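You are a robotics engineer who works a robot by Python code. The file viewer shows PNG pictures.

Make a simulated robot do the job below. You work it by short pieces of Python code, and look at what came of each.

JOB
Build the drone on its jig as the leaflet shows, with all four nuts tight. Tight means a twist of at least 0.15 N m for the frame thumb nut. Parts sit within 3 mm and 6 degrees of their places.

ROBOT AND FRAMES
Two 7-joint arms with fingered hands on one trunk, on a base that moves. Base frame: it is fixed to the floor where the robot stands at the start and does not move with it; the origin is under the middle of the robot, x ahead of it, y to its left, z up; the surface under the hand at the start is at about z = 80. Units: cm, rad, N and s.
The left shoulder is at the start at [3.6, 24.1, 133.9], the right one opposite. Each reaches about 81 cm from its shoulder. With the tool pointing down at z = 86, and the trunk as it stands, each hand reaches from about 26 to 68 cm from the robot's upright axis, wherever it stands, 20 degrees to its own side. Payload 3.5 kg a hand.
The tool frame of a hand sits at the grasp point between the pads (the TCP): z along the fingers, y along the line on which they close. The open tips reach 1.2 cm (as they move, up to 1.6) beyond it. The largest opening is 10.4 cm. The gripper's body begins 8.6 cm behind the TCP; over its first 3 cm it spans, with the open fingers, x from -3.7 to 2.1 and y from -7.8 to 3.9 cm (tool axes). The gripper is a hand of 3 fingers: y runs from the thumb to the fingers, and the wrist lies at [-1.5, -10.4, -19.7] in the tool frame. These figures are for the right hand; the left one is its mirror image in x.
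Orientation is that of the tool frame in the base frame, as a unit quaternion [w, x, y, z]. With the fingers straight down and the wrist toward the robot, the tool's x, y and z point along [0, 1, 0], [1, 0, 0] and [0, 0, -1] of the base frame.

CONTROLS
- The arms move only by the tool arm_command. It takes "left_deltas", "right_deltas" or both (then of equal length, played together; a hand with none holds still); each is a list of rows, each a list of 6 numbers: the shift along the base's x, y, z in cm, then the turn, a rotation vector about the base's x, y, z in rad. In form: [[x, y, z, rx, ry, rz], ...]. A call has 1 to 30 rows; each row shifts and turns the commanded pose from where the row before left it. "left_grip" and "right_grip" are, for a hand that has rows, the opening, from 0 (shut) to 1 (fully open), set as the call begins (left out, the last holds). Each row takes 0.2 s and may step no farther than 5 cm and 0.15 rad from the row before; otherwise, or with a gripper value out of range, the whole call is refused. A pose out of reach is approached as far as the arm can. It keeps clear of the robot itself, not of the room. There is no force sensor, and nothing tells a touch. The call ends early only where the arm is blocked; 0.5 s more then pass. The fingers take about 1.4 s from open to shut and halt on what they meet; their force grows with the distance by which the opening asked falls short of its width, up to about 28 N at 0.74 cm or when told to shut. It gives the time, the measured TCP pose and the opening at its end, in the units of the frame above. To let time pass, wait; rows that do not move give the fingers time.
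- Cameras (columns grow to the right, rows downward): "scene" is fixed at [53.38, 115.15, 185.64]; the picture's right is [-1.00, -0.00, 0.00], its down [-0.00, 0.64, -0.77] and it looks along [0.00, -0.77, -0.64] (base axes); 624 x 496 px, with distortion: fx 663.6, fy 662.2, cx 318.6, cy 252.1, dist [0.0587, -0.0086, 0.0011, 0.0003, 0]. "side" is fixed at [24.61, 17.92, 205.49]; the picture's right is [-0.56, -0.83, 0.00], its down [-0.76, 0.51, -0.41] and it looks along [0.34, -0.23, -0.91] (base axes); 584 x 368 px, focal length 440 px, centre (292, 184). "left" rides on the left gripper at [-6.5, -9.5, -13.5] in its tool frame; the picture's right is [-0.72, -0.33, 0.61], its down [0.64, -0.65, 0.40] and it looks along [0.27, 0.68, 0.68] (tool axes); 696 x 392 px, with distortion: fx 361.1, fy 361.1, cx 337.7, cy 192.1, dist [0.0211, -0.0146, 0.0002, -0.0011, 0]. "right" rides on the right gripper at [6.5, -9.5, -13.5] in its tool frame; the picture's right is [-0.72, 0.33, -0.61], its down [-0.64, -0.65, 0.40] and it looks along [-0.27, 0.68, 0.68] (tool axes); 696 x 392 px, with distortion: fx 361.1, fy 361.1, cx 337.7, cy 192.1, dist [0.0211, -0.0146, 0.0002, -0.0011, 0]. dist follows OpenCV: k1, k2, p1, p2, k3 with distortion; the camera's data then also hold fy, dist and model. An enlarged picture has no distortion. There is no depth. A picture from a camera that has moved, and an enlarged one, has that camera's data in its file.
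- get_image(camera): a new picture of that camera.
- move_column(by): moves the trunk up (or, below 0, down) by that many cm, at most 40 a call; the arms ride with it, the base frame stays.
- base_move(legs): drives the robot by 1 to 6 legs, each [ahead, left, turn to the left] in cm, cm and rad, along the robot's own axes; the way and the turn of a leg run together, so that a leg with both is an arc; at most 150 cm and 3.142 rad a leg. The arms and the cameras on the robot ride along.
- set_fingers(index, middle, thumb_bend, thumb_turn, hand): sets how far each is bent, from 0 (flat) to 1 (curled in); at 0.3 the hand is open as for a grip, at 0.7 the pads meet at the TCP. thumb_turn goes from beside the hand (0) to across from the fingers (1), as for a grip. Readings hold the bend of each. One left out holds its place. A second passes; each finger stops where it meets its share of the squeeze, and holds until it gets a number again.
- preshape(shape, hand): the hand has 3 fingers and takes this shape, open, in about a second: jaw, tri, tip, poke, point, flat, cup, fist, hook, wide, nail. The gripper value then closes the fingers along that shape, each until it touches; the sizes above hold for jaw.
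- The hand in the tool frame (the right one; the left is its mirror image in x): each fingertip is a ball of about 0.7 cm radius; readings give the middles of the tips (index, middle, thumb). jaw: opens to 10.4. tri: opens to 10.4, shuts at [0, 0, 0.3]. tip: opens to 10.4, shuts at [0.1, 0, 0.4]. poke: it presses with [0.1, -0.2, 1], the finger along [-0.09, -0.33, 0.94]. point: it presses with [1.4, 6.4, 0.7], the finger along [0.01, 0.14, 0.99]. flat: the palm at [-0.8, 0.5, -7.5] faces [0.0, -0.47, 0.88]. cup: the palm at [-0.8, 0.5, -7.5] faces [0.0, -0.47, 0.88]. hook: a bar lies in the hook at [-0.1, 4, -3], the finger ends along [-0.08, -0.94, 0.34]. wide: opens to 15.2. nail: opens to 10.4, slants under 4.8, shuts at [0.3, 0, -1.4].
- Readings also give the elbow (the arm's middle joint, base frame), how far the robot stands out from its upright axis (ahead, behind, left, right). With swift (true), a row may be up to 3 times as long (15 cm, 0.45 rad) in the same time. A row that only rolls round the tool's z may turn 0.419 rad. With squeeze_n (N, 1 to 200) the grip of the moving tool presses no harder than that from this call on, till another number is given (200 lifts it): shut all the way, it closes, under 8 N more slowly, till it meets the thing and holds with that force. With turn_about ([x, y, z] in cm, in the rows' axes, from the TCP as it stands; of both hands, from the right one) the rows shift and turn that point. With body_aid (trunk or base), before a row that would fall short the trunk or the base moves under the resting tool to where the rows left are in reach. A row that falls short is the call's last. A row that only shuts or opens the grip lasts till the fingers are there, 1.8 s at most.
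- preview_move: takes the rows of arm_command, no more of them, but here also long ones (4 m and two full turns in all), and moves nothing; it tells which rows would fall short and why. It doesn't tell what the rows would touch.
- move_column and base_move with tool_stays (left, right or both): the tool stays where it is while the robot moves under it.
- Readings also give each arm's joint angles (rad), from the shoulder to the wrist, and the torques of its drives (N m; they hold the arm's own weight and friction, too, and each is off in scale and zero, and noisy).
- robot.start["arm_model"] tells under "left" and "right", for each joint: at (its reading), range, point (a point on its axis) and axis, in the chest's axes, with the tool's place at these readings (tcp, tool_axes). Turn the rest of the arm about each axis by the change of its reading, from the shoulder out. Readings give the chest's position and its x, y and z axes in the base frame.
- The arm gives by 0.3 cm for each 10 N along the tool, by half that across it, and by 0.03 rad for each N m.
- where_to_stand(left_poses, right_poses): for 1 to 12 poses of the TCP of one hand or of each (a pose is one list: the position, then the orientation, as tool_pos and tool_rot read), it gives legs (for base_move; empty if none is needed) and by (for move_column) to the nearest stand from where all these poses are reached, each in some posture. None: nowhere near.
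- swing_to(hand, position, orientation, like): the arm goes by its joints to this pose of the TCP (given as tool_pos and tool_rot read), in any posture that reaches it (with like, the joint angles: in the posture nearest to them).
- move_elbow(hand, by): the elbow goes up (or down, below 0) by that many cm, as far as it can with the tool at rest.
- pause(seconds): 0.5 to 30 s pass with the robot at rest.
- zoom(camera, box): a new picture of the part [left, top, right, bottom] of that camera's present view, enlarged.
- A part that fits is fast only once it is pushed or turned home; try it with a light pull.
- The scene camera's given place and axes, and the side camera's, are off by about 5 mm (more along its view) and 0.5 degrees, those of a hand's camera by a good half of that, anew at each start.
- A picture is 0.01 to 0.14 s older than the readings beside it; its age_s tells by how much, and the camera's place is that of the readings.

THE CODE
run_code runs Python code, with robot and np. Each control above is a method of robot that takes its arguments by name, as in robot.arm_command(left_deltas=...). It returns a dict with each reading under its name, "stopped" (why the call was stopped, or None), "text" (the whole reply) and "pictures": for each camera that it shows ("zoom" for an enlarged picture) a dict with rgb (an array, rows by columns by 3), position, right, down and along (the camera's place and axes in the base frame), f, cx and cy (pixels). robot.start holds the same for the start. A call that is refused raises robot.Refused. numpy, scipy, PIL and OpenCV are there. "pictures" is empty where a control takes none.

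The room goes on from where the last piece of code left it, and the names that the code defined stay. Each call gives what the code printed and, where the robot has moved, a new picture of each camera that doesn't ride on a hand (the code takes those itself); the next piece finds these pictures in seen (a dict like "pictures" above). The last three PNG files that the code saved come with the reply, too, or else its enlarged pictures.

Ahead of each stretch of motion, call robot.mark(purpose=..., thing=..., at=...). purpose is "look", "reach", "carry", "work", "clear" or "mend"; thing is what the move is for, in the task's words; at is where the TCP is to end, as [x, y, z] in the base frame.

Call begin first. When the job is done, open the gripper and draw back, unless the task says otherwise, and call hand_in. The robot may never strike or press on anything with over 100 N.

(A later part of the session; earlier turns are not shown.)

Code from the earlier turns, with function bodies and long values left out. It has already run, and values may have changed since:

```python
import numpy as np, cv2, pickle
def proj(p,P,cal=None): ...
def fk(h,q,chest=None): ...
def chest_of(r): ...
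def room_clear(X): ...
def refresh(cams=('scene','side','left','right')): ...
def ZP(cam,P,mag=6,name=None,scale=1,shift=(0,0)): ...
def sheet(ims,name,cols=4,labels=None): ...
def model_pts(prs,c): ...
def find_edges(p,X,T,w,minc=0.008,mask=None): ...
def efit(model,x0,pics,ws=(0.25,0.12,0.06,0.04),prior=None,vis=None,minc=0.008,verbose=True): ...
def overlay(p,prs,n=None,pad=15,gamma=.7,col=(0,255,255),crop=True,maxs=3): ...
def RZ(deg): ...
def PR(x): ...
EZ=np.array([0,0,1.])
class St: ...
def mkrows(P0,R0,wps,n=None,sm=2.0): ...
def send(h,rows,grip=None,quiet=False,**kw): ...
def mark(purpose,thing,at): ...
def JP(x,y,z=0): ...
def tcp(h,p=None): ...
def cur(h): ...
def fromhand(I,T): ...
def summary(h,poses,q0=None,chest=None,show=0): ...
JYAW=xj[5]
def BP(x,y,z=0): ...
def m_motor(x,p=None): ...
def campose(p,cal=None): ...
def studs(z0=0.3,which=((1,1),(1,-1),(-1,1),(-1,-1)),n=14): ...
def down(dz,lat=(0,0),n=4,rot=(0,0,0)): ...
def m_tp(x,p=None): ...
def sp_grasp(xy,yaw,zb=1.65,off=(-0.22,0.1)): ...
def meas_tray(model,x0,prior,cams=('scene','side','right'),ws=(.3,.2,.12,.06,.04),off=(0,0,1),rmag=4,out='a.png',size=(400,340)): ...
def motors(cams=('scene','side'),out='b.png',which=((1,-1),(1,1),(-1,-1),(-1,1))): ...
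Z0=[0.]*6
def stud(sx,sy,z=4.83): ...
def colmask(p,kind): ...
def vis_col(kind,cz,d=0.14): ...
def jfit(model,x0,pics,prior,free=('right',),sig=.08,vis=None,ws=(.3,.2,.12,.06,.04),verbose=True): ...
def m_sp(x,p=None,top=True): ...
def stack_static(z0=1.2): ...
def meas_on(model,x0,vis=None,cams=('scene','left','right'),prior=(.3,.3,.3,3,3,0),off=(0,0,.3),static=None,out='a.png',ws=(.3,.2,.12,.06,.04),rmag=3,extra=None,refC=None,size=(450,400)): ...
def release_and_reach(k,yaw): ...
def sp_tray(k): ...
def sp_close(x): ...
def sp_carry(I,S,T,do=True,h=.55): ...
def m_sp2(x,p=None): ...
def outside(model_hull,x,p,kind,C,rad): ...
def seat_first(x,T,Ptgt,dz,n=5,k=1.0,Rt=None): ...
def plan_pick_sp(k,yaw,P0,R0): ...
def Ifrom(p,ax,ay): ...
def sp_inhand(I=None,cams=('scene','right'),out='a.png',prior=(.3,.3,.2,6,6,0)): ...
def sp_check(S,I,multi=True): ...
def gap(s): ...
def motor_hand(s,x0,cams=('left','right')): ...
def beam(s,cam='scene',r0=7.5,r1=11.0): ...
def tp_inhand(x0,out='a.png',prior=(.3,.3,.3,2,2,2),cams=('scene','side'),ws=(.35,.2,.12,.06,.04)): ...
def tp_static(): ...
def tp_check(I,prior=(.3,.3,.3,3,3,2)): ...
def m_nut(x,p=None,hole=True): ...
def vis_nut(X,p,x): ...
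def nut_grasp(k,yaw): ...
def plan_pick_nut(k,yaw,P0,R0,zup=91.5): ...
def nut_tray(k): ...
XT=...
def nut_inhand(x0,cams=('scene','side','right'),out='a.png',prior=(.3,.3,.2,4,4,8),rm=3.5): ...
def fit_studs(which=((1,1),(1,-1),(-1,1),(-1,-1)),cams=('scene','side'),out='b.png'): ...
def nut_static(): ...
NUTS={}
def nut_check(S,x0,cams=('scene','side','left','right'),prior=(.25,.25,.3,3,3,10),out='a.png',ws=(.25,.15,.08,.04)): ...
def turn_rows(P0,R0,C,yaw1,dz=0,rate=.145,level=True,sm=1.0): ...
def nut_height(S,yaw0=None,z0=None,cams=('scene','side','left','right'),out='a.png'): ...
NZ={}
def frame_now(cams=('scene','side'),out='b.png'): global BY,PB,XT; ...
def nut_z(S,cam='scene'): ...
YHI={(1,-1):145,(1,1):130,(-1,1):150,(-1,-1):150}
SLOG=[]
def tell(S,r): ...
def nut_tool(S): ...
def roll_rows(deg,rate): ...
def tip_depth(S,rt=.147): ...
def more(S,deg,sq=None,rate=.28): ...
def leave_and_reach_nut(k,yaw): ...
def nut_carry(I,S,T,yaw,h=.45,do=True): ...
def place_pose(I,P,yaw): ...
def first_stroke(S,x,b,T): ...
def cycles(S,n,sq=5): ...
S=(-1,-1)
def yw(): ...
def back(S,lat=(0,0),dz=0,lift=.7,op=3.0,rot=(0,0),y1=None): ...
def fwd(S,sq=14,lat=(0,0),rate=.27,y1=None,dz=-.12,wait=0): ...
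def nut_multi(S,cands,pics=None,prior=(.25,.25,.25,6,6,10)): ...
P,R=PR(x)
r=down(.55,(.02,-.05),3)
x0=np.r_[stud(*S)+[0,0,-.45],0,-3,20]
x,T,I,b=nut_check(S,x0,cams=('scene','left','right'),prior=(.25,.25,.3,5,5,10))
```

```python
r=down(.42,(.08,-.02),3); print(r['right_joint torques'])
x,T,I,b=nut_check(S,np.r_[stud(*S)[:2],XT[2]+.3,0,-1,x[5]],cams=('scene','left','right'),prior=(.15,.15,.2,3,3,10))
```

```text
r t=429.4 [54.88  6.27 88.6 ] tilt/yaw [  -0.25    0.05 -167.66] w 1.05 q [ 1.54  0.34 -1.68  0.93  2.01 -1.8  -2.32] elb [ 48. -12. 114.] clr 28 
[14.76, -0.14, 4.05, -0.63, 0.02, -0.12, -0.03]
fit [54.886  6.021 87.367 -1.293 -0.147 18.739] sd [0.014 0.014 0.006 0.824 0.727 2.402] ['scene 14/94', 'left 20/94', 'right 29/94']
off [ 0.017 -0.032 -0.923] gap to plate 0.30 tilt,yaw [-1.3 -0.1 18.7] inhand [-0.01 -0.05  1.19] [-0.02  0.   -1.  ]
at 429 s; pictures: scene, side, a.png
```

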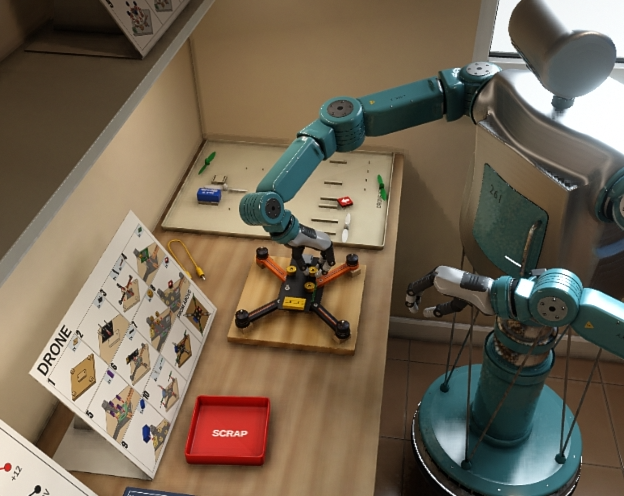

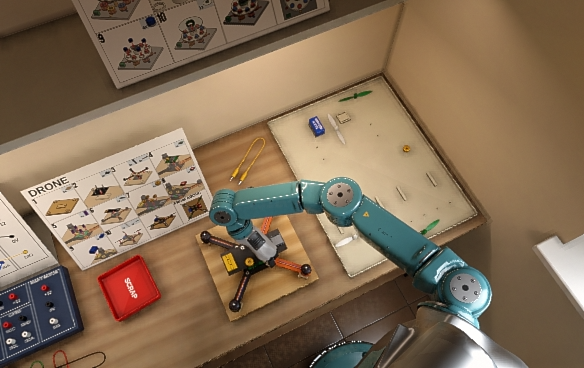

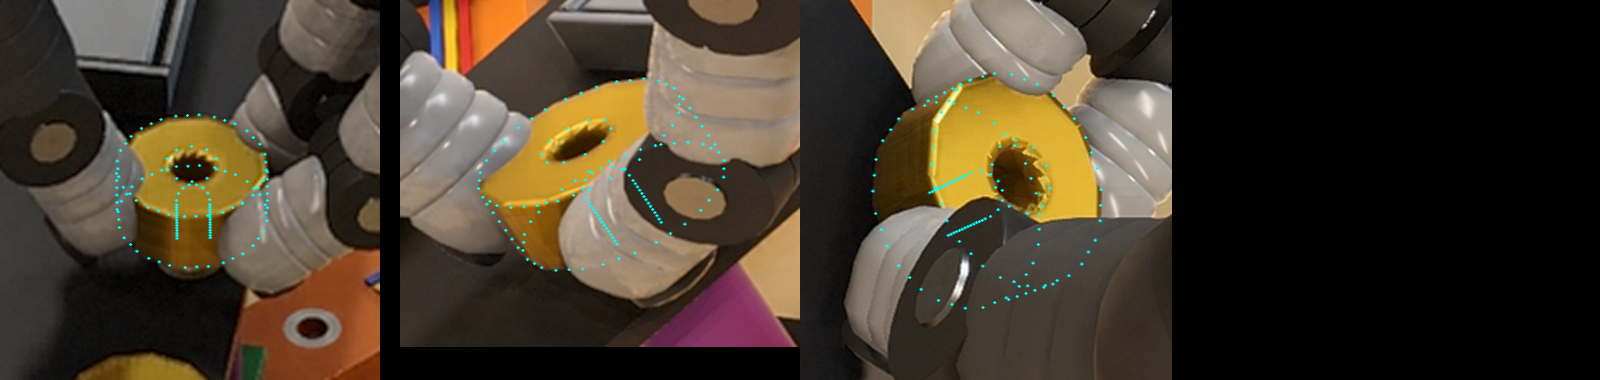

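```python
YLO=-33; NUTS[S]=1; NZ[S]=87.3
def cycles(S,n,sq=5,lat=(0,0),dz=.07):
    ims=[]
    for i in range(n):
        r=back(S,dz=dz,lat=lat if i==0 else (0,0)); tell(S,r); x_,t,im=nut_tool(S); ims.append(im)
        if r['stopped'] or np.hypot(t[0]+.1,t[1])>.4: print('check'); break
        r=fwd(S,sq=sq,wait=1); tell(S,r); d,t,im=tip_depth(S); ims.append(im)
        if r['stopped']: break
    sheet([cv2.resize(i,(280,280)) for i in ims],'a.png',6)
mark('work','thumb nut',cur('right')[0]-[0,0,.3])
r=more(S,yw()-YLO,sq=5,rate=.27); tell(S,r); x_,t,im=nut_tool(S); sheet([im],'b.png',1)
P=cur('right')[0]-stud(*S); print(P)
```

```text
t 433.0 tcp-stud [0.02 0.15 1.4 ] ang [  0.5  -0.1 -33.4] w 1.17 elb 112 q6 -1.92 tq [0.11, 0.18, -0.02] 
   in tool [-0.21  0.08  1.45] faces: world 9.4 hand 12.8 [23, 22, 22]
[0.023 0.153 0.178]
at 433 s; pictures: scene, side, b.png
```

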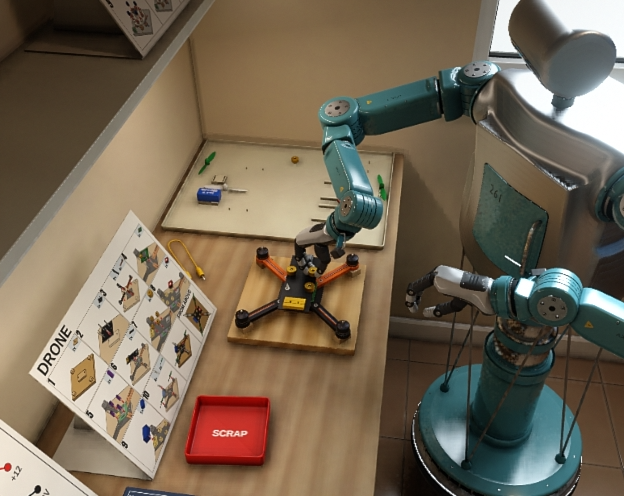

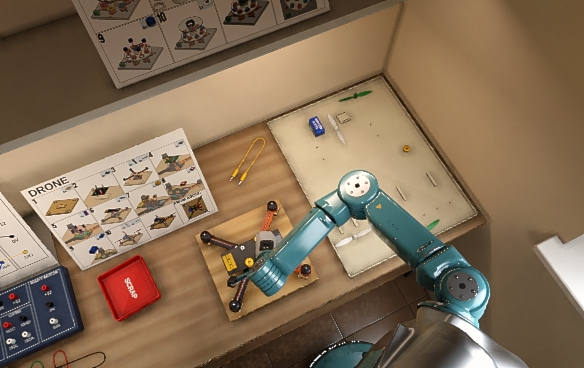

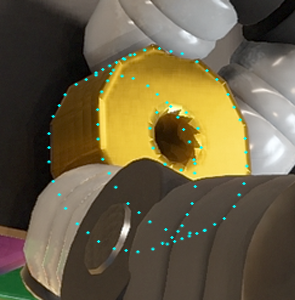

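```python
cycles(S,5,lat=(0,-.05))
```

```text
t 436.7 tcp-stud [-0.06 -0.12  1.41] ang [  -0.    -0.  -167.7] w 3.06 elb 115 q6 -1.77 tq [0.3, -0.35, 0.1] 
   in tool [-0.36  0.14  1.52] faces: world 7.8 hand 25.5 [26, 25, 25]
t 441.9 tcp-stud [0.18 0.26 1.43] ang [ -0.   -0.1 -33.4] w 1.61 elb 113 q6 -1.87 tq [0.21, -0.53, -0.06] 
   in tool [-0.32  0.17  1.51] faces: world 5.0 hand 8.3 [20, 20, 20]
   tip depth -0.026 (far edge 0.170, width 0.05, side 0.26)
t 445.5 tcp-stud [-0.16 -0.05  1.52] ang [   0.1   -0.1 -167.4] w 3.15 elb 116 q6 -1.76 tq [0.43, -0.46, 0.01] 
   in tool [-0.03 -0.09  1.28] faces: world 4.2 hand 21.6 [38, 38, 24]
t 450.7 tcp-stud [0.07 0.03 1.41] ang [  0.4   0.1 -33.7] w 1.41 elb 113 q6 -1.88 tq [0.18, -0.65, -0.09] 
   in tool [-0.28  0.16  1.59] faces: world 8.5 hand 12.2 [26, 26, 22]
   tip depth 0.427 (far edge -0.225, width 0.45, side -0.03)
t 454.5 tcp-stud [-0.05 -0.1   1.46] ang [  -0.1   -0.  -167.6] w 2.9 elb 115 q6 -1.77 tq [0.35, -0.32, 0.1] 
   in tool [-0.09 -0.04  1.33] faces: world 7.2 hand 24.8 [37, 36, 30]
t 459.3 tcp-stud [-0.04 -0.02  1.26] ang [  0.2  -0.1 -33. ] w 1.03 elb 113 q6 -1.88 tq [0.0, -0.41, 0.01] 
   in tool [-0.16 -0.02  1.29] faces: world 18.9 hand 21.9 [18, 19, 19]
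   tip depth 0.387 (far edge -0.195, width 0.29, side 0.05)
t 462.9 tcp-stud [0.09 0.03 1.4 ] ang [  -0.2    0.1 -168. ] w 2.88 elb 115 q6 -1.76 tq [0.32, -0.33, 0.12] 
   in tool [-0.01  0.04  1.32] faces: world 16.3 hand 4.3 [27, 37, 37]
t 467.8 tcp-stud [0.04 0.19 1.38] ang [  0.1  -0.4 -33.1] w 0.83 elb 113 q6 -1.88 tq [0.51, -1.29, -0.13] 
   in tool [-0.34  0.26  1.57] faces: world 1.3 hand 4.4 [18, 18, 17]
   tip depth 0.293 (far edge -0.115, width 0.61, side -0.04)
t 471.4 tcp-stud [-0.11 -0.14  1.32] ang [  -0.1    0.1 -167.9] w 2.97 elb 115 q6 -1.76 tq [0.31, -0.35, 0.09] 
   in tool [-0.04 -0.12  1.28] faces: world 1.0 hand 19.0 [40, 40, 38]
t 476.2 tcp-stud [0.05 0.17 1.29] ang [  0.   -0.3 -33.3] w 0.29 elb 113 q6 -1.89 tq [0.22, -0.73, -0.04] 
   in tool [-0.16 -0.04  1.24] faces: world 22.9 hand 26.1 [17, 17, 18]
   tip depth -0.138 (far edge 0.270, width 0.62, side -0.11)
at 476 s; pictures: scene, side, a.png
```

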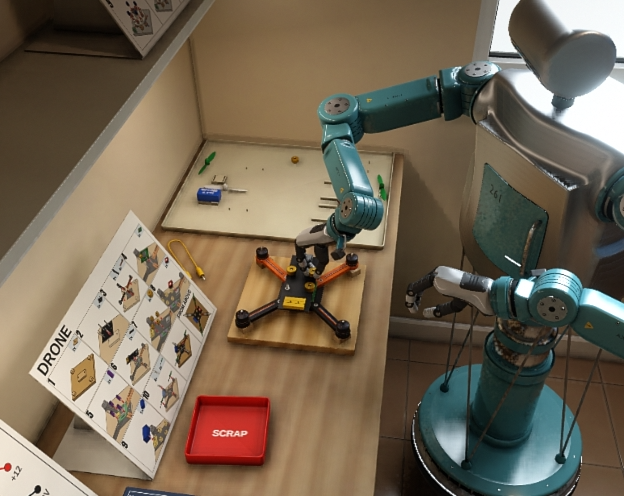

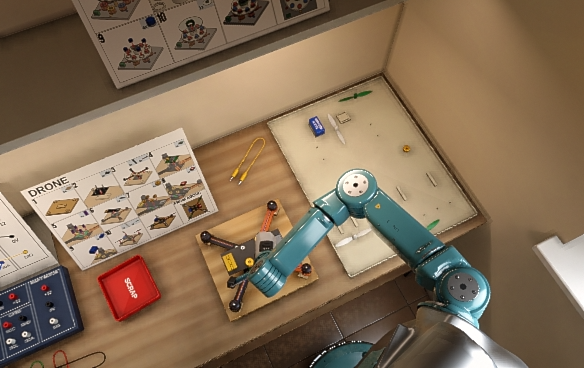

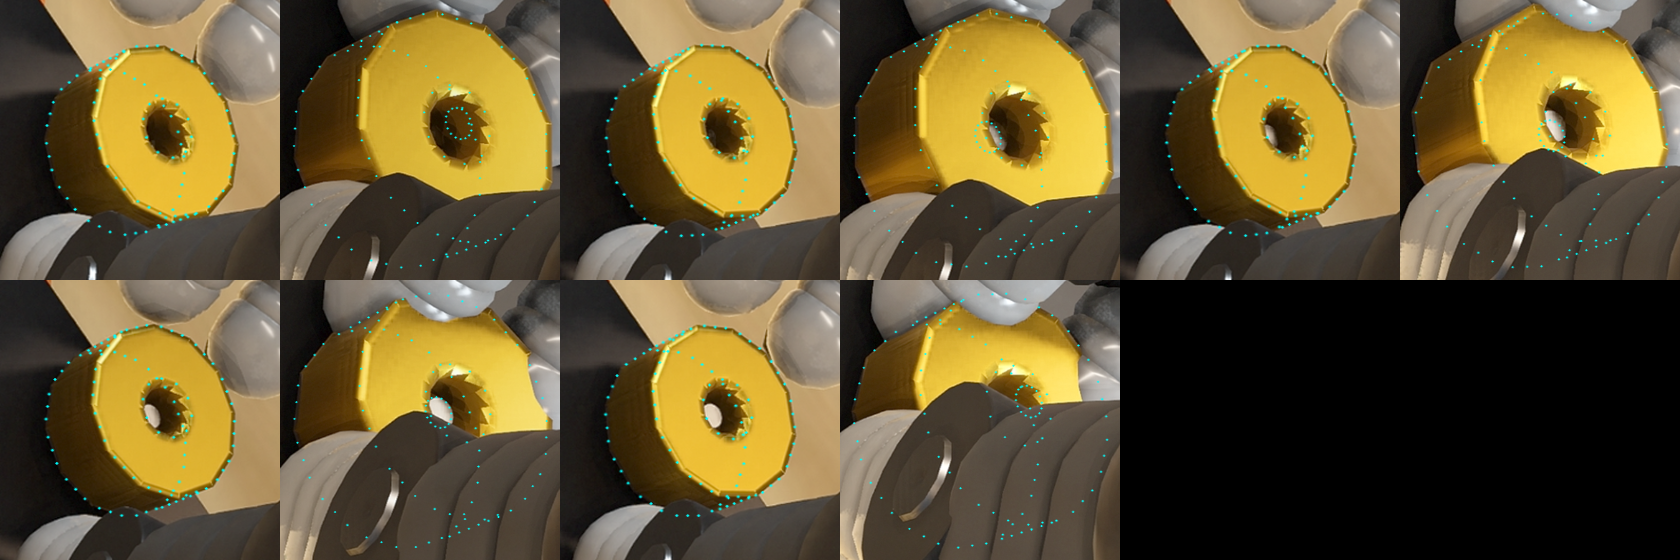

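```python
for k,s,r in SLOG:
    if k=='shut': print(s,round(r['time_s'],1),r['right_width'],r['right_fingertips'],r['right_bend'][:3],'z %.2f'%(r['right_tool_pos'][2]-87.07))
refresh(); C=np.r_[stud(*S)[:2],88.0]
def crop(c,C,h,n=450,mag=6):
    p=ZP(c,C,mag); u=proj(p,C).astype(int); h=int(h*p['f']/np.linalg.norm(C-p['position'])); a=p['rgb'][max(u[1]-h,0):u[1]+h,max(u[0]-h,0):u[0]+h]; s=n/max(a.shape[:2])
    return cv2.resize((255*(a/255.)**.75).astype(np.uint8),None,fx=s,fy=s,interpolation=cv2.INTER_CUBIC)
sheet([crop('right',C,3.5,mag=2),crop('left',C,4),crop('scene',C,4)],'c.png',3)
```

```text
(1, -1) 300.4 1.15 [[0.62, 1.42, 0.5], [-1.1, 1.34, 0.44], [-0.04, -1.46, 0.26]] [0.64, 0.66, 0.65] z 1.64
(1, -1) 307.1 1.43 [[0.63, 1.53, 0.36], [-1.06, 1.02, 0.27], [0.1, -1.63, 0.28]] [0.65, 0.69, 0.64] z 1.59
(1, -1) 314.4 1.47 [[0.68, 1.33, 0.42], [-1.14, 1.29, 0.33], [0.04, -1.44, 0.27]] [0.66, 0.65, 0.64] z 1.49
(1, -1) 321.2 1.39 [[0.62, 1.42, 0.37], [-1.08, 1.03, 0.27], [-0.01, -1.5, 0.34]] [0.65, 0.69, 0.64] z 1.48
(1, -1) 328.2 1.56 [[0.72, 1.31, 0.41], [-1.1, 1.33, 0.31], [0.0, -1.49, 0.31]] [0.66, 0.66, 0.64] z 1.38
(1, -1) 335.2 1.34 [[0.63, 1.28, 0.46], [-1.15, 1.22, 0.37], [-0.01, -1.68, 0.25]] [0.65, 0.67, 0.63] z 1.31
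(1, -1) 340.8 1.19 [[0.56, 1.45, 0.33], [-1.07, 1.14, 0.4], [-0.02, -1.71, 0.32]] [0.65, 0.66, 0.65] z 1.32
(1, -1) 342.7 1.14 [[0.56, 1.45, 0.33], [-1.14, 1.06, 0.42], [-0.09, -1.76, 0.31]] [0.64, 0.67, 0.65] z 1.25
(-1, 1) 359.1 1.37 [[0.66, 1.28, 0.41], [-1.09, 1.11, 0.33], [-0.09, -1.73, 0.34]] [0.65, 0.67, 0.63] z 1.56
(-1, 1) 366.6 1.31 [[0.58, 1.36, 0.41], [-1.12, 1.26, 0.24], [0.04, -1.6, 0.21]] [0.64, 0.66, 0.65] z 1.49
(-1, 1) 374.9 1.54 [[0.66, 1.55, 0.4], [-1.1, 1.19, 0.35], [-0.19, -1.71, 0.34]] [0.64, 0.67, 0.63] z 1.47
(-1, 1) 383.1 1.48 [[0.65, 1.39, 0.44], [-1.09, 1.28, 0.48], [-0.14, -1.7, 0.34]] [0.65, 0.65, 0.64] z 1.64
(-1, 1) 390.5 1.17 [[0.54, 1.17, 0.32], [-1.18, 1.16, 0.31], [-0.04, -1.37, 0.3]] [0.67, 0.68, 0.65] z 1.51
(-1, 1) 398.6 1.66 [[0.45, 1.33, 0.36], [-1.12, 0.91, 0.29], [-0.06, -1.77, 0.27]] [0.65, 0.68, 0.62] z 1.35
(-1, 1) 406.1 1.03 [[0.63, 1.05, 0.43], [-1.03, 0.85, 0.25], [-0.18, -1.39, 0.31]] [0.68, 0.69, 0.65] z 1.29
(-1, 1) 413.5 0.76 [[0.61, 0.87, 0.39], [-1.1, 1.01, 0.42], [0.2, -1.23, 0.24]] [0.69, 0.68, 0.67] z 1.35
(-1, -1) 433.0 1.17 [[0.58, 1.08, 0.43], [-0.99, 0.94, 0.36], [0.24, -1.44, 0.19]] [0.67, 0.69, 0.63] z 1.44
(-1, -1) 441.9 1.61 [[0.58, 1.3, 0.4], [-1.21, 1.29, 0.29], [0.09, -1.73, 0.3]] [0.65, 0.66, 0.62] z 1.51
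(-1, -1) 450.7 1.41 [[0.56, 1.26, 0.43], [-1.08, 1.25, 0.39], [0.09, -1.73, 0.26]] [0.65, 0.66, 0.63] z 1.43
(-1, -1) 459.3 1.03 [[0.59, 1.05, 0.37], [-1.1, 0.97, 0.23], [0.06, -1.46, 0.28]] [0.66, 0.69, 0.65] z 1.34
(-1, -1) 467.8 0.83 [[0.61, 1.13, 0.35], [-1.1, 0.97, 0.36], [0.14, -1.18, 0.25]] [0.67, 0.68, 0.66] z 1.46
(-1, -1) 476.2 0.29 [[0.67, 0.91, 0.46], [-0.99, 0.86, 0.44], [0.33, -1.24, 0.28]] [0.67, 0.69, 0.68] z 1.35
at 476 s; pictures: c.png
```

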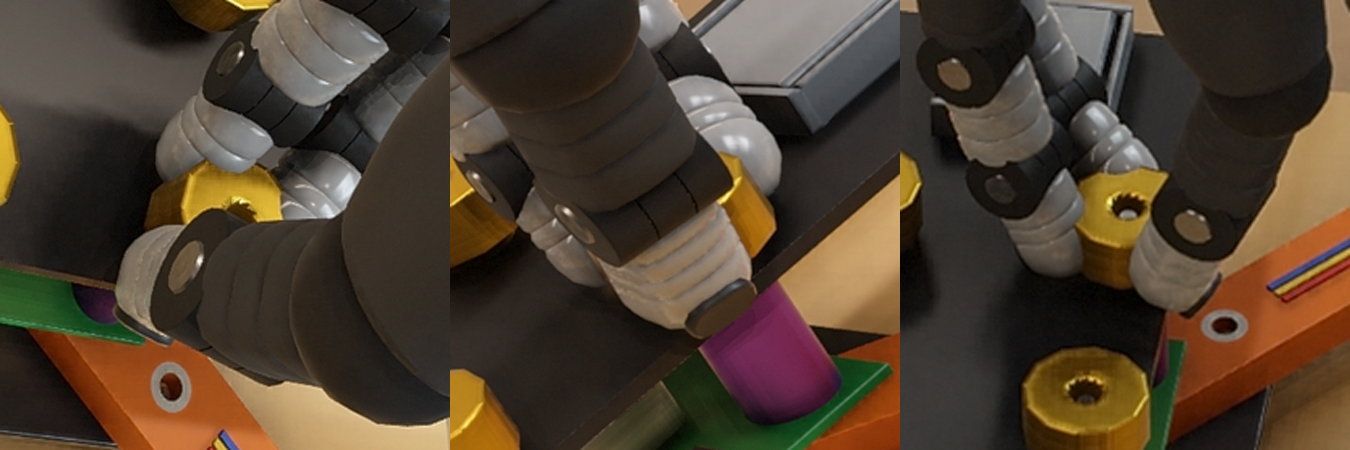

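```python
r=back(S,dz=.12); tell(S,r); d,t,im1=tip_depth(S)
frame_now(out=None); nut_z(S); nut_z((1,-1)); nut_z((-1,1))
sheet([im1],'a.png',1)
if d is None or d>.215:
    r=fwd(S,sq=5,wait=1); tell(S,r); print(r['right_fingertips'])
```

```text
t 480.2 tcp-stud [-0.02 -0.15  1.42] ang [  -0.    -0.  -167.6] w 2.92 elb 115 q6 -1.77 tq [0.29, -0.36, 0.1] 
   in tool [-0.09 -0.02  1.28] faces: world 21.9 hand 9.5 [40, 36, 39]
   tip depth 0.285 (far edge -0.105, width 0.30, side -0.01)
fit [57.654  8.094 87.047  0.155  0.2   -8.56 ] sd [0.004 0.008 0.01  0.069 0.161 0.043] ['scene 143/256', 'side 123/256']
fit [57.566  8.058 83.46   0.     0.    -8.299] sd [0.006 0.014 0.    0.    0.    0.177] ['scene 38/56', 'side 32/56']
plate [-0.05 -0.04  0.02  0.    0.    0.06]
gap [np.float64(0.05), np.float64(0.05), np.float64(0.05)] yaw [np.float64(22.6), np.float64(21.9), np.float64(22.1)] dx -0.00
gap [np.float64(0.01), np.float64(0.008), np.float64(0.011)] yaw [np.float64(27.8), np.float64(0.8), np.float64(26.7)] dx 0.00
gap [np.float64(0.047), np.float64(0.047), np.float64(0.047)] yaw [np.float64(22.0), np.float64(21.8), np.float64(21.9)] dx -0.01
t 485.0 tcp-stud [0.16 0.37 1.35] ang [  0.7  -0.4 -33.2] w 0.54 elb 113 q6 -1.88 tq [0.92, -1.28, -0.2] 
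[[0.66, 0.64, 0.41], [-1.08, 1.27, 0.51], [0.31, -0.97, 0.33]]
at 485 s; pictures: scene, side, a.png
```

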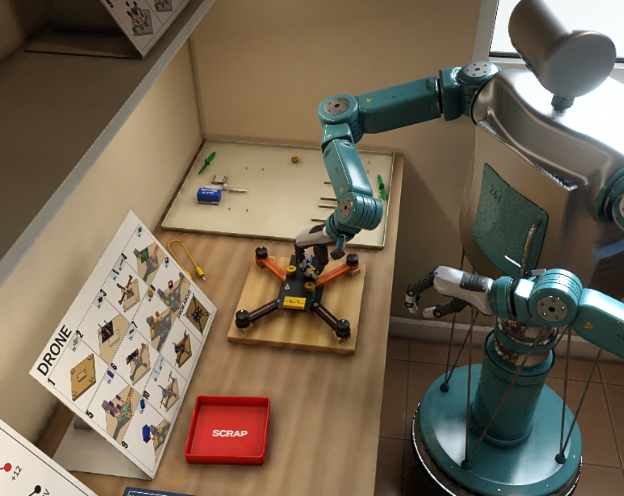

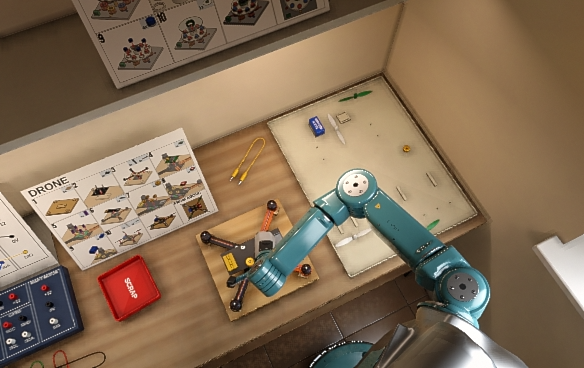

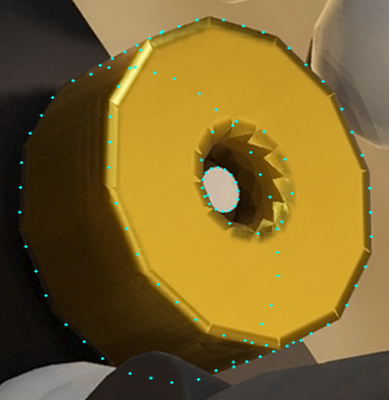

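```python
def wrench(rl,rf,C):
    """force and moment the hand puts on the part at C, from loaded minus free drive torques"""
    q=np.array(rl['right_joint angles']); p,R,pts,axs=fk('right',q,chest_of(rl)); d=np.array(rl['right_joint torques'])-np.array(rf['right_joint torques'])
    A=np.c_[np.cross(axs,(C-pts)/100),axs]; sg=np.array([.5,.5,.4,.3,.12,.12,.05]); pr=np.array([30,30,30,.08,.08,2])
    H=(A/sg[:,None]).T@(A/sg[:,None])+np.diag(1/pr**2); w=np.linalg.solve(H,(A/sg[:,None]).T@(d/sg)); sd=np.sqrt(np.diag(np.linalg.inv(H)))
    print('dtau',d.round(2),'F',w[:3].round(1),'twist cw %.3f +- %.3f'%(-w[5],sd[5]),'res',((d-A@w)/sg).round(1)); return w
rl=St.r; mark('clear','thumb nut',cur('right')[0]); rf=send('right',[Z0],grip=3.3/10.4); wrench(rl,rf,np.r_[stud(*S)[:2],88.05])
d,t,im=tip_depth(S); sheet([im],'b.png',1)
def reach_nut(k,yaw):
    P0,R0=cur('right'); wps,Pg,Rg=plan_pick_nut(k,yaw,P0,R0); rows,poses=mkrows(P0,R0,wps); s=summary('right',poses)
    assert room_clear(s[:,7:10]).min()>8 and s[:,10].max()<1e-3
    mark('reach','thumb nut',Pg); r=send('right',rows,grip=3.3/10.4); return Pg,Rg
Pg,Rg=reach_nut(3,-30)
x,T,t=nut_tray(3)
```

```text
r t=486.6 [54.91  6.12 88.29] tilt/yaw [  0.     0.   -33.28] w 3.3 q [ 1.45  0.5  -1.66  1.83  0.85 -1.89  2.33] elb [ 49. -16. 113.] clr 27 
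dtau [-1.37  1.95 -1.35  0.73  1.   -1.3  -0.21] F [-4.2 -6.2  1.7] twist cw 0.038 +- 0.075 res [-0.2  0.9 -0.2  1.  -0.3  0.2  0.2]
   in tool [-0.12  0.11  1.25] faces: world 9.8 hand 13.0 [40, 40, 37]
   tip depth 0.248 (far edge -0.075, width 0.43, side 0.01)
minElbZ 113 roomElb 9.2 roomWr 12.6 chest 22.4 jm [1.5 0.7 0.6 0.3 2.  0.1 0.7] err 0.000 maxstep 0.15 end [ 1.39  1.73 -2.    1.46  0.84 -0.45  1.35] [ 29. -46. 119.]
r t=491.1 [ 60.43 -50.88  81.64] tilt/yaw [  0.06  -0.1  -30.  ] w 3.3 q [ 1.36  1.74 -1.97  1.46  0.85 -0.45  1.35] elb [ 29. -46. 119.] clr 11 
scene [ 60.46 -50.93  80.3    0.     0.    -8.12] in tool [0.09 0.01 0.3 ]
right [ 60.42 -50.91  80.3    0.     0.    -5.69] in tool [ 0.09 -0.03  0.3 ]
at 491 s; pictures: scene, side, b.png, a.png
```

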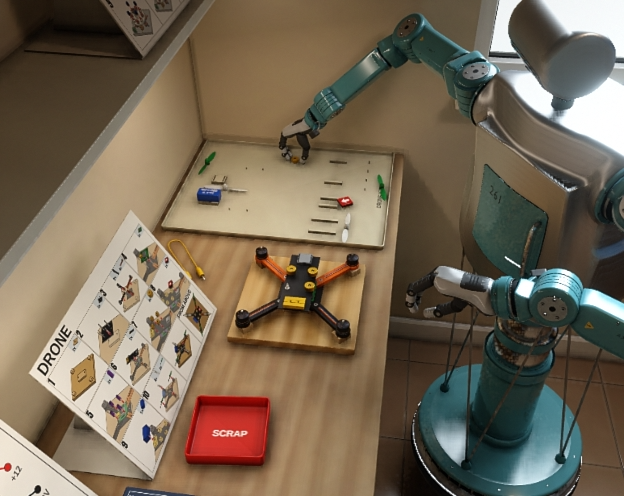

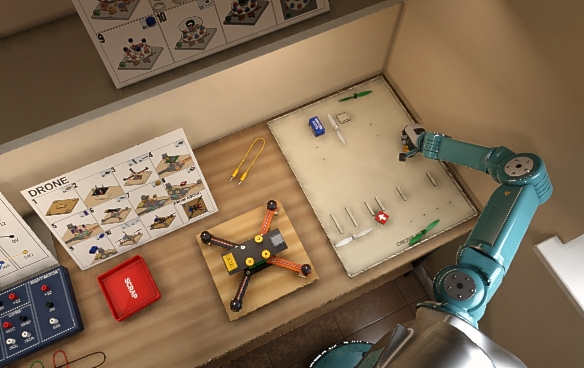

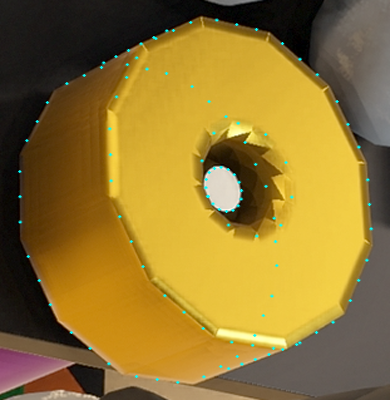

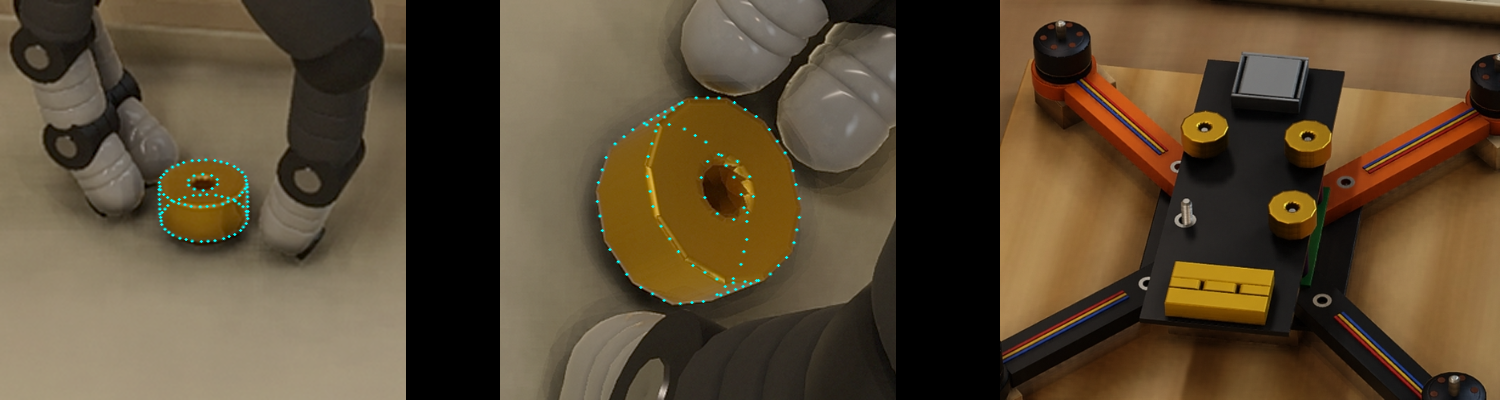

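```python
r=send('right',[Z0]*3,grip=0,squeeze_n=8); print(r['right_fingertips'])
tp_=np.array(r['right_fingertips']); yc=(tp_[0,1]*.5+tp_[1,1]*.5+tp_[2,1])/2+.17
T=tcp('right'); I,x,T=nut_inhand(np.r_[T[0]+T[1]@[0,yc,1.3],0,0,-6.],prior=(.3,.3,.05,2,2,8))
frame_now(out=None)
def motors(cams=('scene','side'),out='c.png',which=((1,-1),(1,1),(-1,-1),(-1,1))):
    refresh(cams); ims=[]; o={}
    for s in which:
        a=15/np.sqrt(2); Pi=JP(s[0]*a,s[1]*a,0); Pb=BP(s[0]*a,s[1]*a,0); pics=[ZP(c,np.r_[Pi[:2],85.9]) for c in cams]
        t=RZ(JYAW)@np.array([-s[1],s[0],0])/np.sqrt(2); rad=RZ(JYAW)@np.array([s[0],s[1],0])/np.sqrt(2); cand=[]
        for k in(-.3,0,.3):
            x=efit(m_motor,np.r_[(Pi+t*k)[:2],84.36,0,0,0],pics,ws=(.25,.12,.06,.04),prior=[.3,.3,.05,0,0,0],verbose=False); sc_=0
            for p in pics:
                X,Tn=model_pts(m_motor(x),campose(p)[1]); e,nn,ok,sc=find_edges(p,X,Tn,.05); sc_+=np.exp(-((((proj(p,X)-e)*nn).sum(1)/sc)[ok]/.025)**2).sum()
            cand.append((sc_,x))
        sc_,x=max(cand,key=lambda c:c[0]); o[s]=x[:3]
        print(s,x[:3].round(2),'vs jig: ccw %.2f radial %.2f | vs plate: ccw %.2f radial %.2f'%((x[:3]-Pi)@t,(x[:3]-Pi)@rad,(x[:3]-Pb)@t,(x[:3]-Pb)@rad),round(sc_))
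        ims+=[overlay(p,m_motor(x),(200,200),pad=25) for p in pics]
    sheet(ims,out,8); return o
MOT=motors()
S=(1,1); YHI[S]=134; s=nut_carry(I,S,T,YHI[S],h=.6,do=False); print(s[::3,:10].round(1))
```

```text
r t=492.3 [ 60.49 -50.98  81.64] tilt/yaw [  0.11  -0.2  -30.  ] w 1.16 q [ 1.36  1.74 -1.97  1.46  0.85 -0.45  1.35] elb [ 29. -46. 119.] clr 11 
[[0.6, 1.6, 0.53], [-1.09, 0.99, 0.4], [0.02, -1.67, 0.28]]
fit [ 60.615 -50.896  80.308   1.259  -0.248  -5.354   0.017   0.055  -0.025] sd [0.021 0.03  0.021 0.769 1.108 2.078 0.032 0.054 0.066] ['scene 38/94', 'side 26/94', 'right 34/94']
in hand [0.13 0.06 1.38] axis [-0.018  0.009 -1.   ]
fit [57.704  8.027 87.064  0.637 -0.495 -7.973] sd [0.005 0.01  0.013 0.078 0.221 0.05 ] ['scene 153/256', 'side 115/256']
fit [57.617  7.978 83.46   0.     0.    -7.936] sd [0.007 0.016 0.    0.    0.    0.177] ['scene 45/56', 'side 34/56']
plate [ 0.   -0.11  0.02  0.    0.    0.42]
(1, -1) [66.93 -3.78 84.35] vs jig: ccw 0.39 radial 0.09 | vs plate: ccw 0.35 radial -0.01 81
(1, 1) [69.61 17.02 84.36] vs jig: ccw 0.01 radial -0.04 | vs plate: ccw -0.01 radial 0.02 90
(-1, -1) [45.78 -1.17 84.35] vs jig: ccw 0.37 radial 0.02 | vs plate: ccw 0.16 radial -0.04 94
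(-1, 1) [48.58 19.93 84.35] vs jig: ccw 0.18 radial -0.11 | vs plate: ccw 0.01 radial -0.02 85
minElbZ 113 roomElb 9.0 roomWr 12.5 chest 27.1 jm [1.5 0.6 0.6 0.6 0.8 0.6 1.4] err 0.000 maxstep 0.27 end [ 1.47  0.46 -1.44  0.9   2.04 -1.43 -1.56] [ 49. -16. 113.]
24 0.14275849417391798
[[  1.4   1.8  -2.    1.5   0.9  -0.5   1.3  29.  -45.8 119.6]
 [  1.3   1.9  -1.7   1.6   1.2  -0.5   0.8  25.2 -46.8 121.9]
 [  1.3   1.9  -1.6   1.8   1.4  -0.5   0.3  25.2 -46.8 122.3]
 [  1.3   1.8  -1.5   1.9   1.6  -0.6  -0.   28.8 -45.8 120.9]
 [  1.4   1.5  -1.5   1.9   1.7  -0.7  -0.4  34.8 -43.1 118.7]
 [  1.4   1.2  -1.5   1.7   1.9  -0.9  -0.7  41.5 -37.3 116.4]
 [  1.5   0.9  -1.4   1.4   2.   -1.1  -1.   47.  -27.8 114.7]
 [  1.5   0.5  -1.4   1.    2.   -1.4  -1.5  48.8 -17.6 113.8]]
at 492 s; pictures: scene, side, a.png, c.png
```

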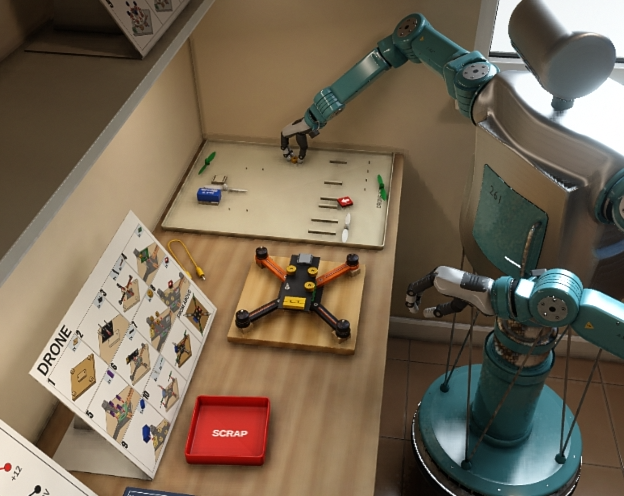

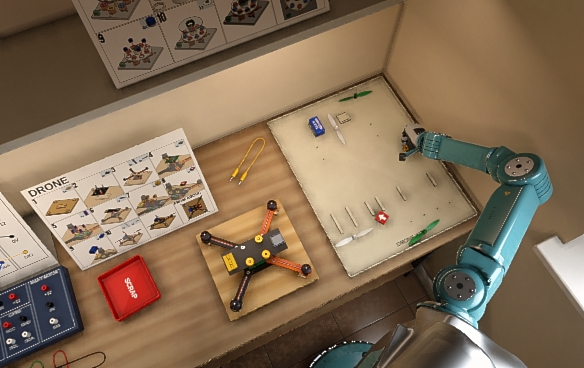

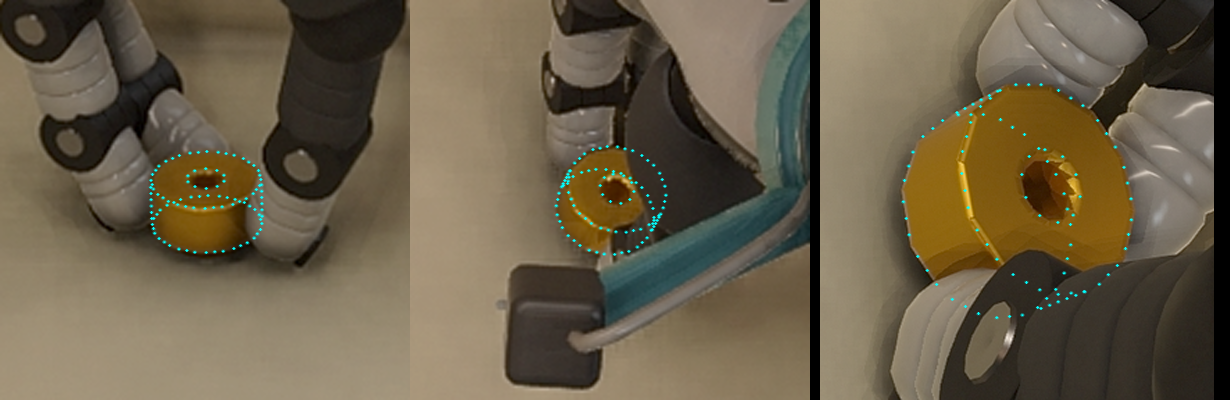

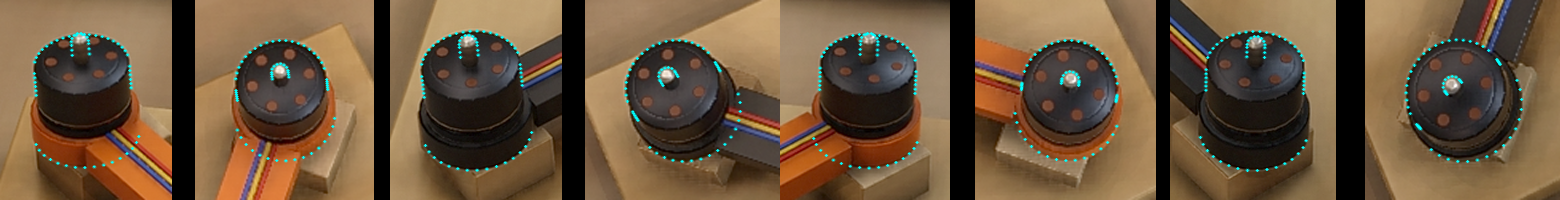

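```python
nut_carry(I,S,T,YHI[S],h=.6); print(St.r['right_fingertips'])
def nut_static():
    o=[]
    for s in((1,1),(1,-1),(-1,1),(-1,-1)):
        if s not in NUTS: o+=studs(3.85,(s,),8)
        else: o+=[('far',np.r_[stud(*s)[:2],NZ[s]+1.37],EZ,1.08,12),('circ',np.r_[stud(*s)[:2],NZ[s]+1.4],EZ,.37,8)]
    t=m_tp(XT); return o+t[:4]+[t[4+2*i] for i,s in enumerate(((1,1),(1,-1),(-1,1),(-1,-1))) if s not in NUTS]+t[12:]
NZ[(-1,-1)]=87.05
x,T,I,b=nut_check(S,fromhand(I,tcp('right'))*[1,1,1,.3,.3,1])
```

```text
minElbZ 113 roomElb 9.0 roomWr 12.5 chest 27.1 jm [1.5 0.6 0.6 0.6 0.8 0.6 1.4] err 0.000 maxstep 0.27 end [ 1.47  0.46 -1.44  0.9   2.04 -1.43 -1.56] [ 49. -16. 113.]
24 0.14275849417391798
r t=497.5 [60.32 10.39 90.09] tilt/yaw [ -0.4   -0.53 134.05] w 1.19 q [ 1.48  0.45 -1.47  0.9   2.05 -1.41 -1.56] elb [ 49. -16. 114.] clr 28 
[[0.48, 1.61, 0.46], [-1.11, 0.91, 0.28], [0.07, -1.49, 0.31]]
fit [ 60.143  10.107  88.803   0.711  -3.913 154.459] sd [0.022 0.018 0.009 1.11  1.341 2.61 ] ['scene 14/94', 'side 5/94', 'left 13/94', 'right 30/94']
off [-0.183  0.083  0.513] gap to plate 1.74 tilt,yaw [  0.7  -3.9 154.5] inhand [0.14 0.03 1.27] [ 0.05   0.028 -0.998]
at 497 s; pictures: scene, side, a.png
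```

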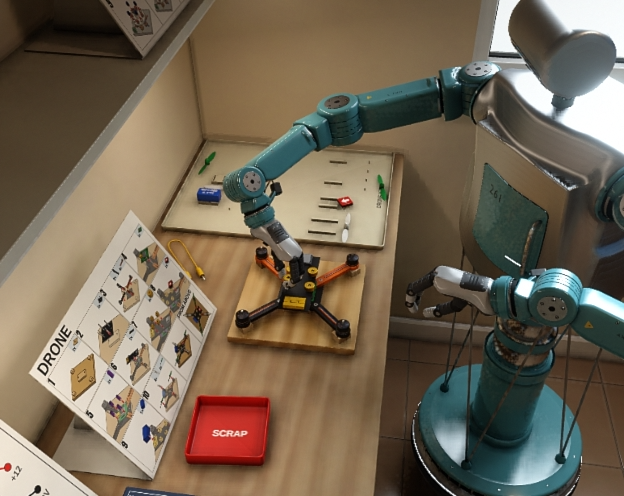

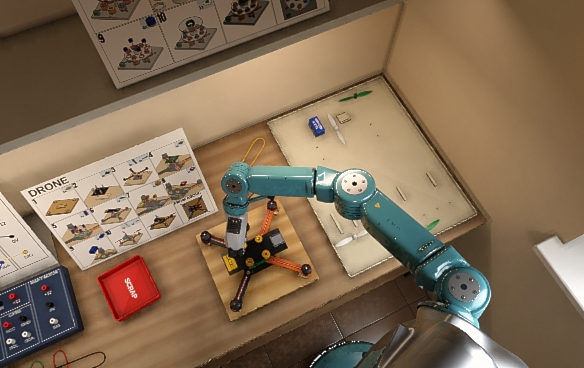

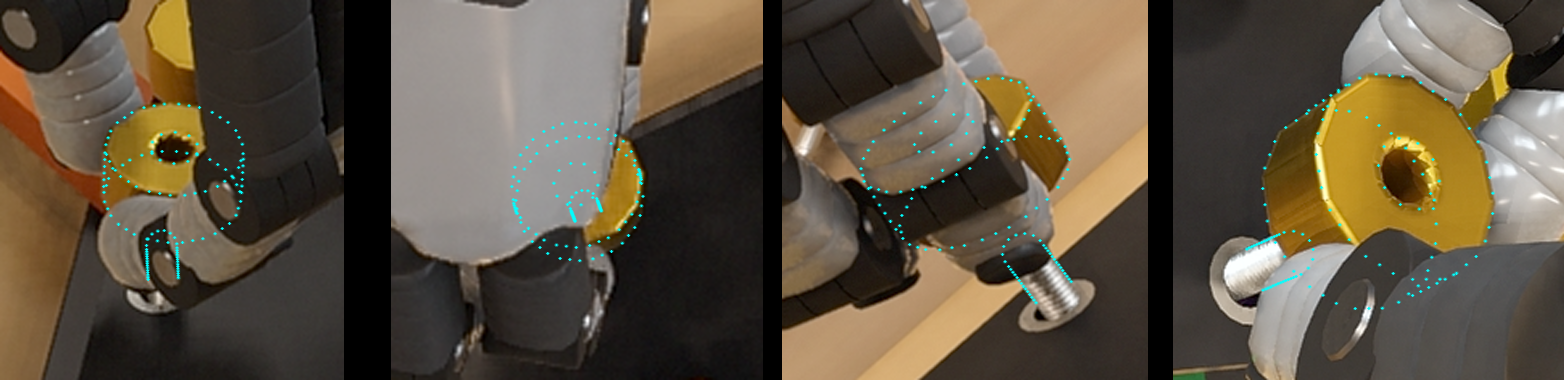

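```python
r=down(.42,(.17,-.07),3)
x,T,I,b=nut_check(S,np.r_[stud(*S)+[0,0,.1],0,-2.5,x[5]],cams=('scene','left','right'))
if np.hypot(*b[:2])<.1:
    r=down(b[2]+.4,-b[:2]*.5,3); print(r['right_joint torques'])
    x,T,I,b=nut_check(S,np.r_[stud(*S)+[0,0,-.35],0,-2.5,x[5]],cams=('scene','left','right'),prior=(.25,.25,.3,5,5,10),out='b.png')
```

```text
r t=498.3 [60.58 10.1  89.53] tilt/yaw [ -0.4   -0.53 133.94] w 1.18 q [ 1.47  0.45 -1.47  0.88  2.05 -1.41 -1.57] elb [ 49. -15. 113.] clr 27 
fit [ 60.418   9.789  88.303  -1.24   -1.973 157.613] sd [0.019 0.014 0.008 0.763 1.02  2.372] ['scene 19/94', 'left 12/94', 'right 33/94']
off [ 0.092 -0.235  0.013] gap to plate 1.24 tilt,yaw [ -1.2  -2.  157.6] inhand [0.14 0.01 1.24] [ 0.004  0.028 -1.   ]
at 498 s; pictures: scene, side, a.png
```

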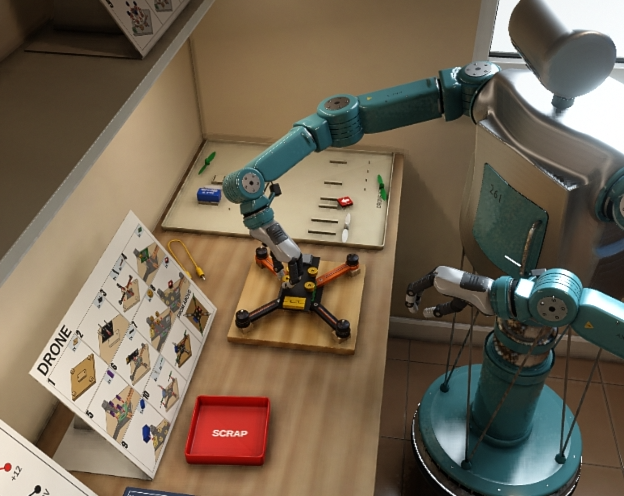

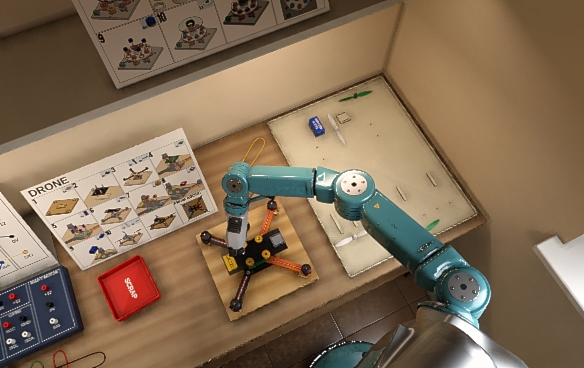

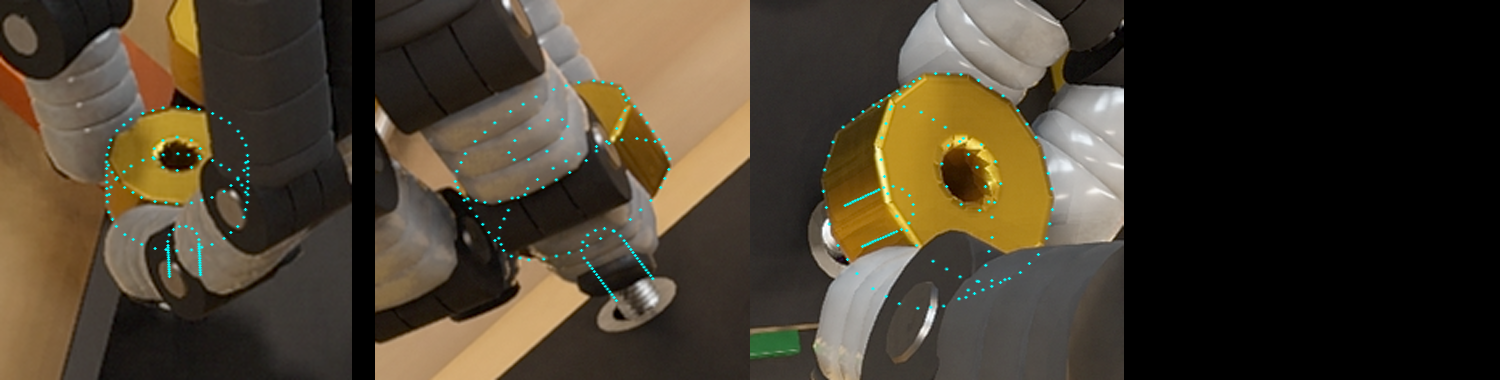

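```python
r=send('right',[[-.07,.19,.04,0,0,0],[0,0,-.1,0,0,0],[0,0,-.2,0,0,0],[0,0,-.15,0,0,0]]); print(r['right_joint torques'])
x,T,I,b=nut_check(S,np.r_[stud(*S)+[0,0,-.35],0,-2,x[5]],cams=('scene','left','right'),prior=(.25,.25,.3,5,5,10))
```

```text
r t=499.5 [60.55 10.44 89.31] tilt/yaw [ -0.4   -0.53 133.94] w 1.17 q [ 1.46  0.44 -1.46  0.87  2.05 -1.4  -1.58] elb [ 49. -15. 113.] clr 27 
[15.47, 0.34, 4.34, 0.76, 0.66, 0.03, 0.04]
fit [ 60.268  10.076  87.921  -1.572   0.577 158.663] sd [0.018 0.016 0.009 0.919 0.943 2.994] ['scene 17/94', 'left 14/94', 'right 29/94']
off [-0.058  0.052 -0.369] gap to plate 0.86 tilt,yaw [ -1.6   0.6 158.7] inhand [0.17 0.01 1.23] [-0.031 -0.    -1.   ]
at 500 s; pictures: scene, side, a.png
```

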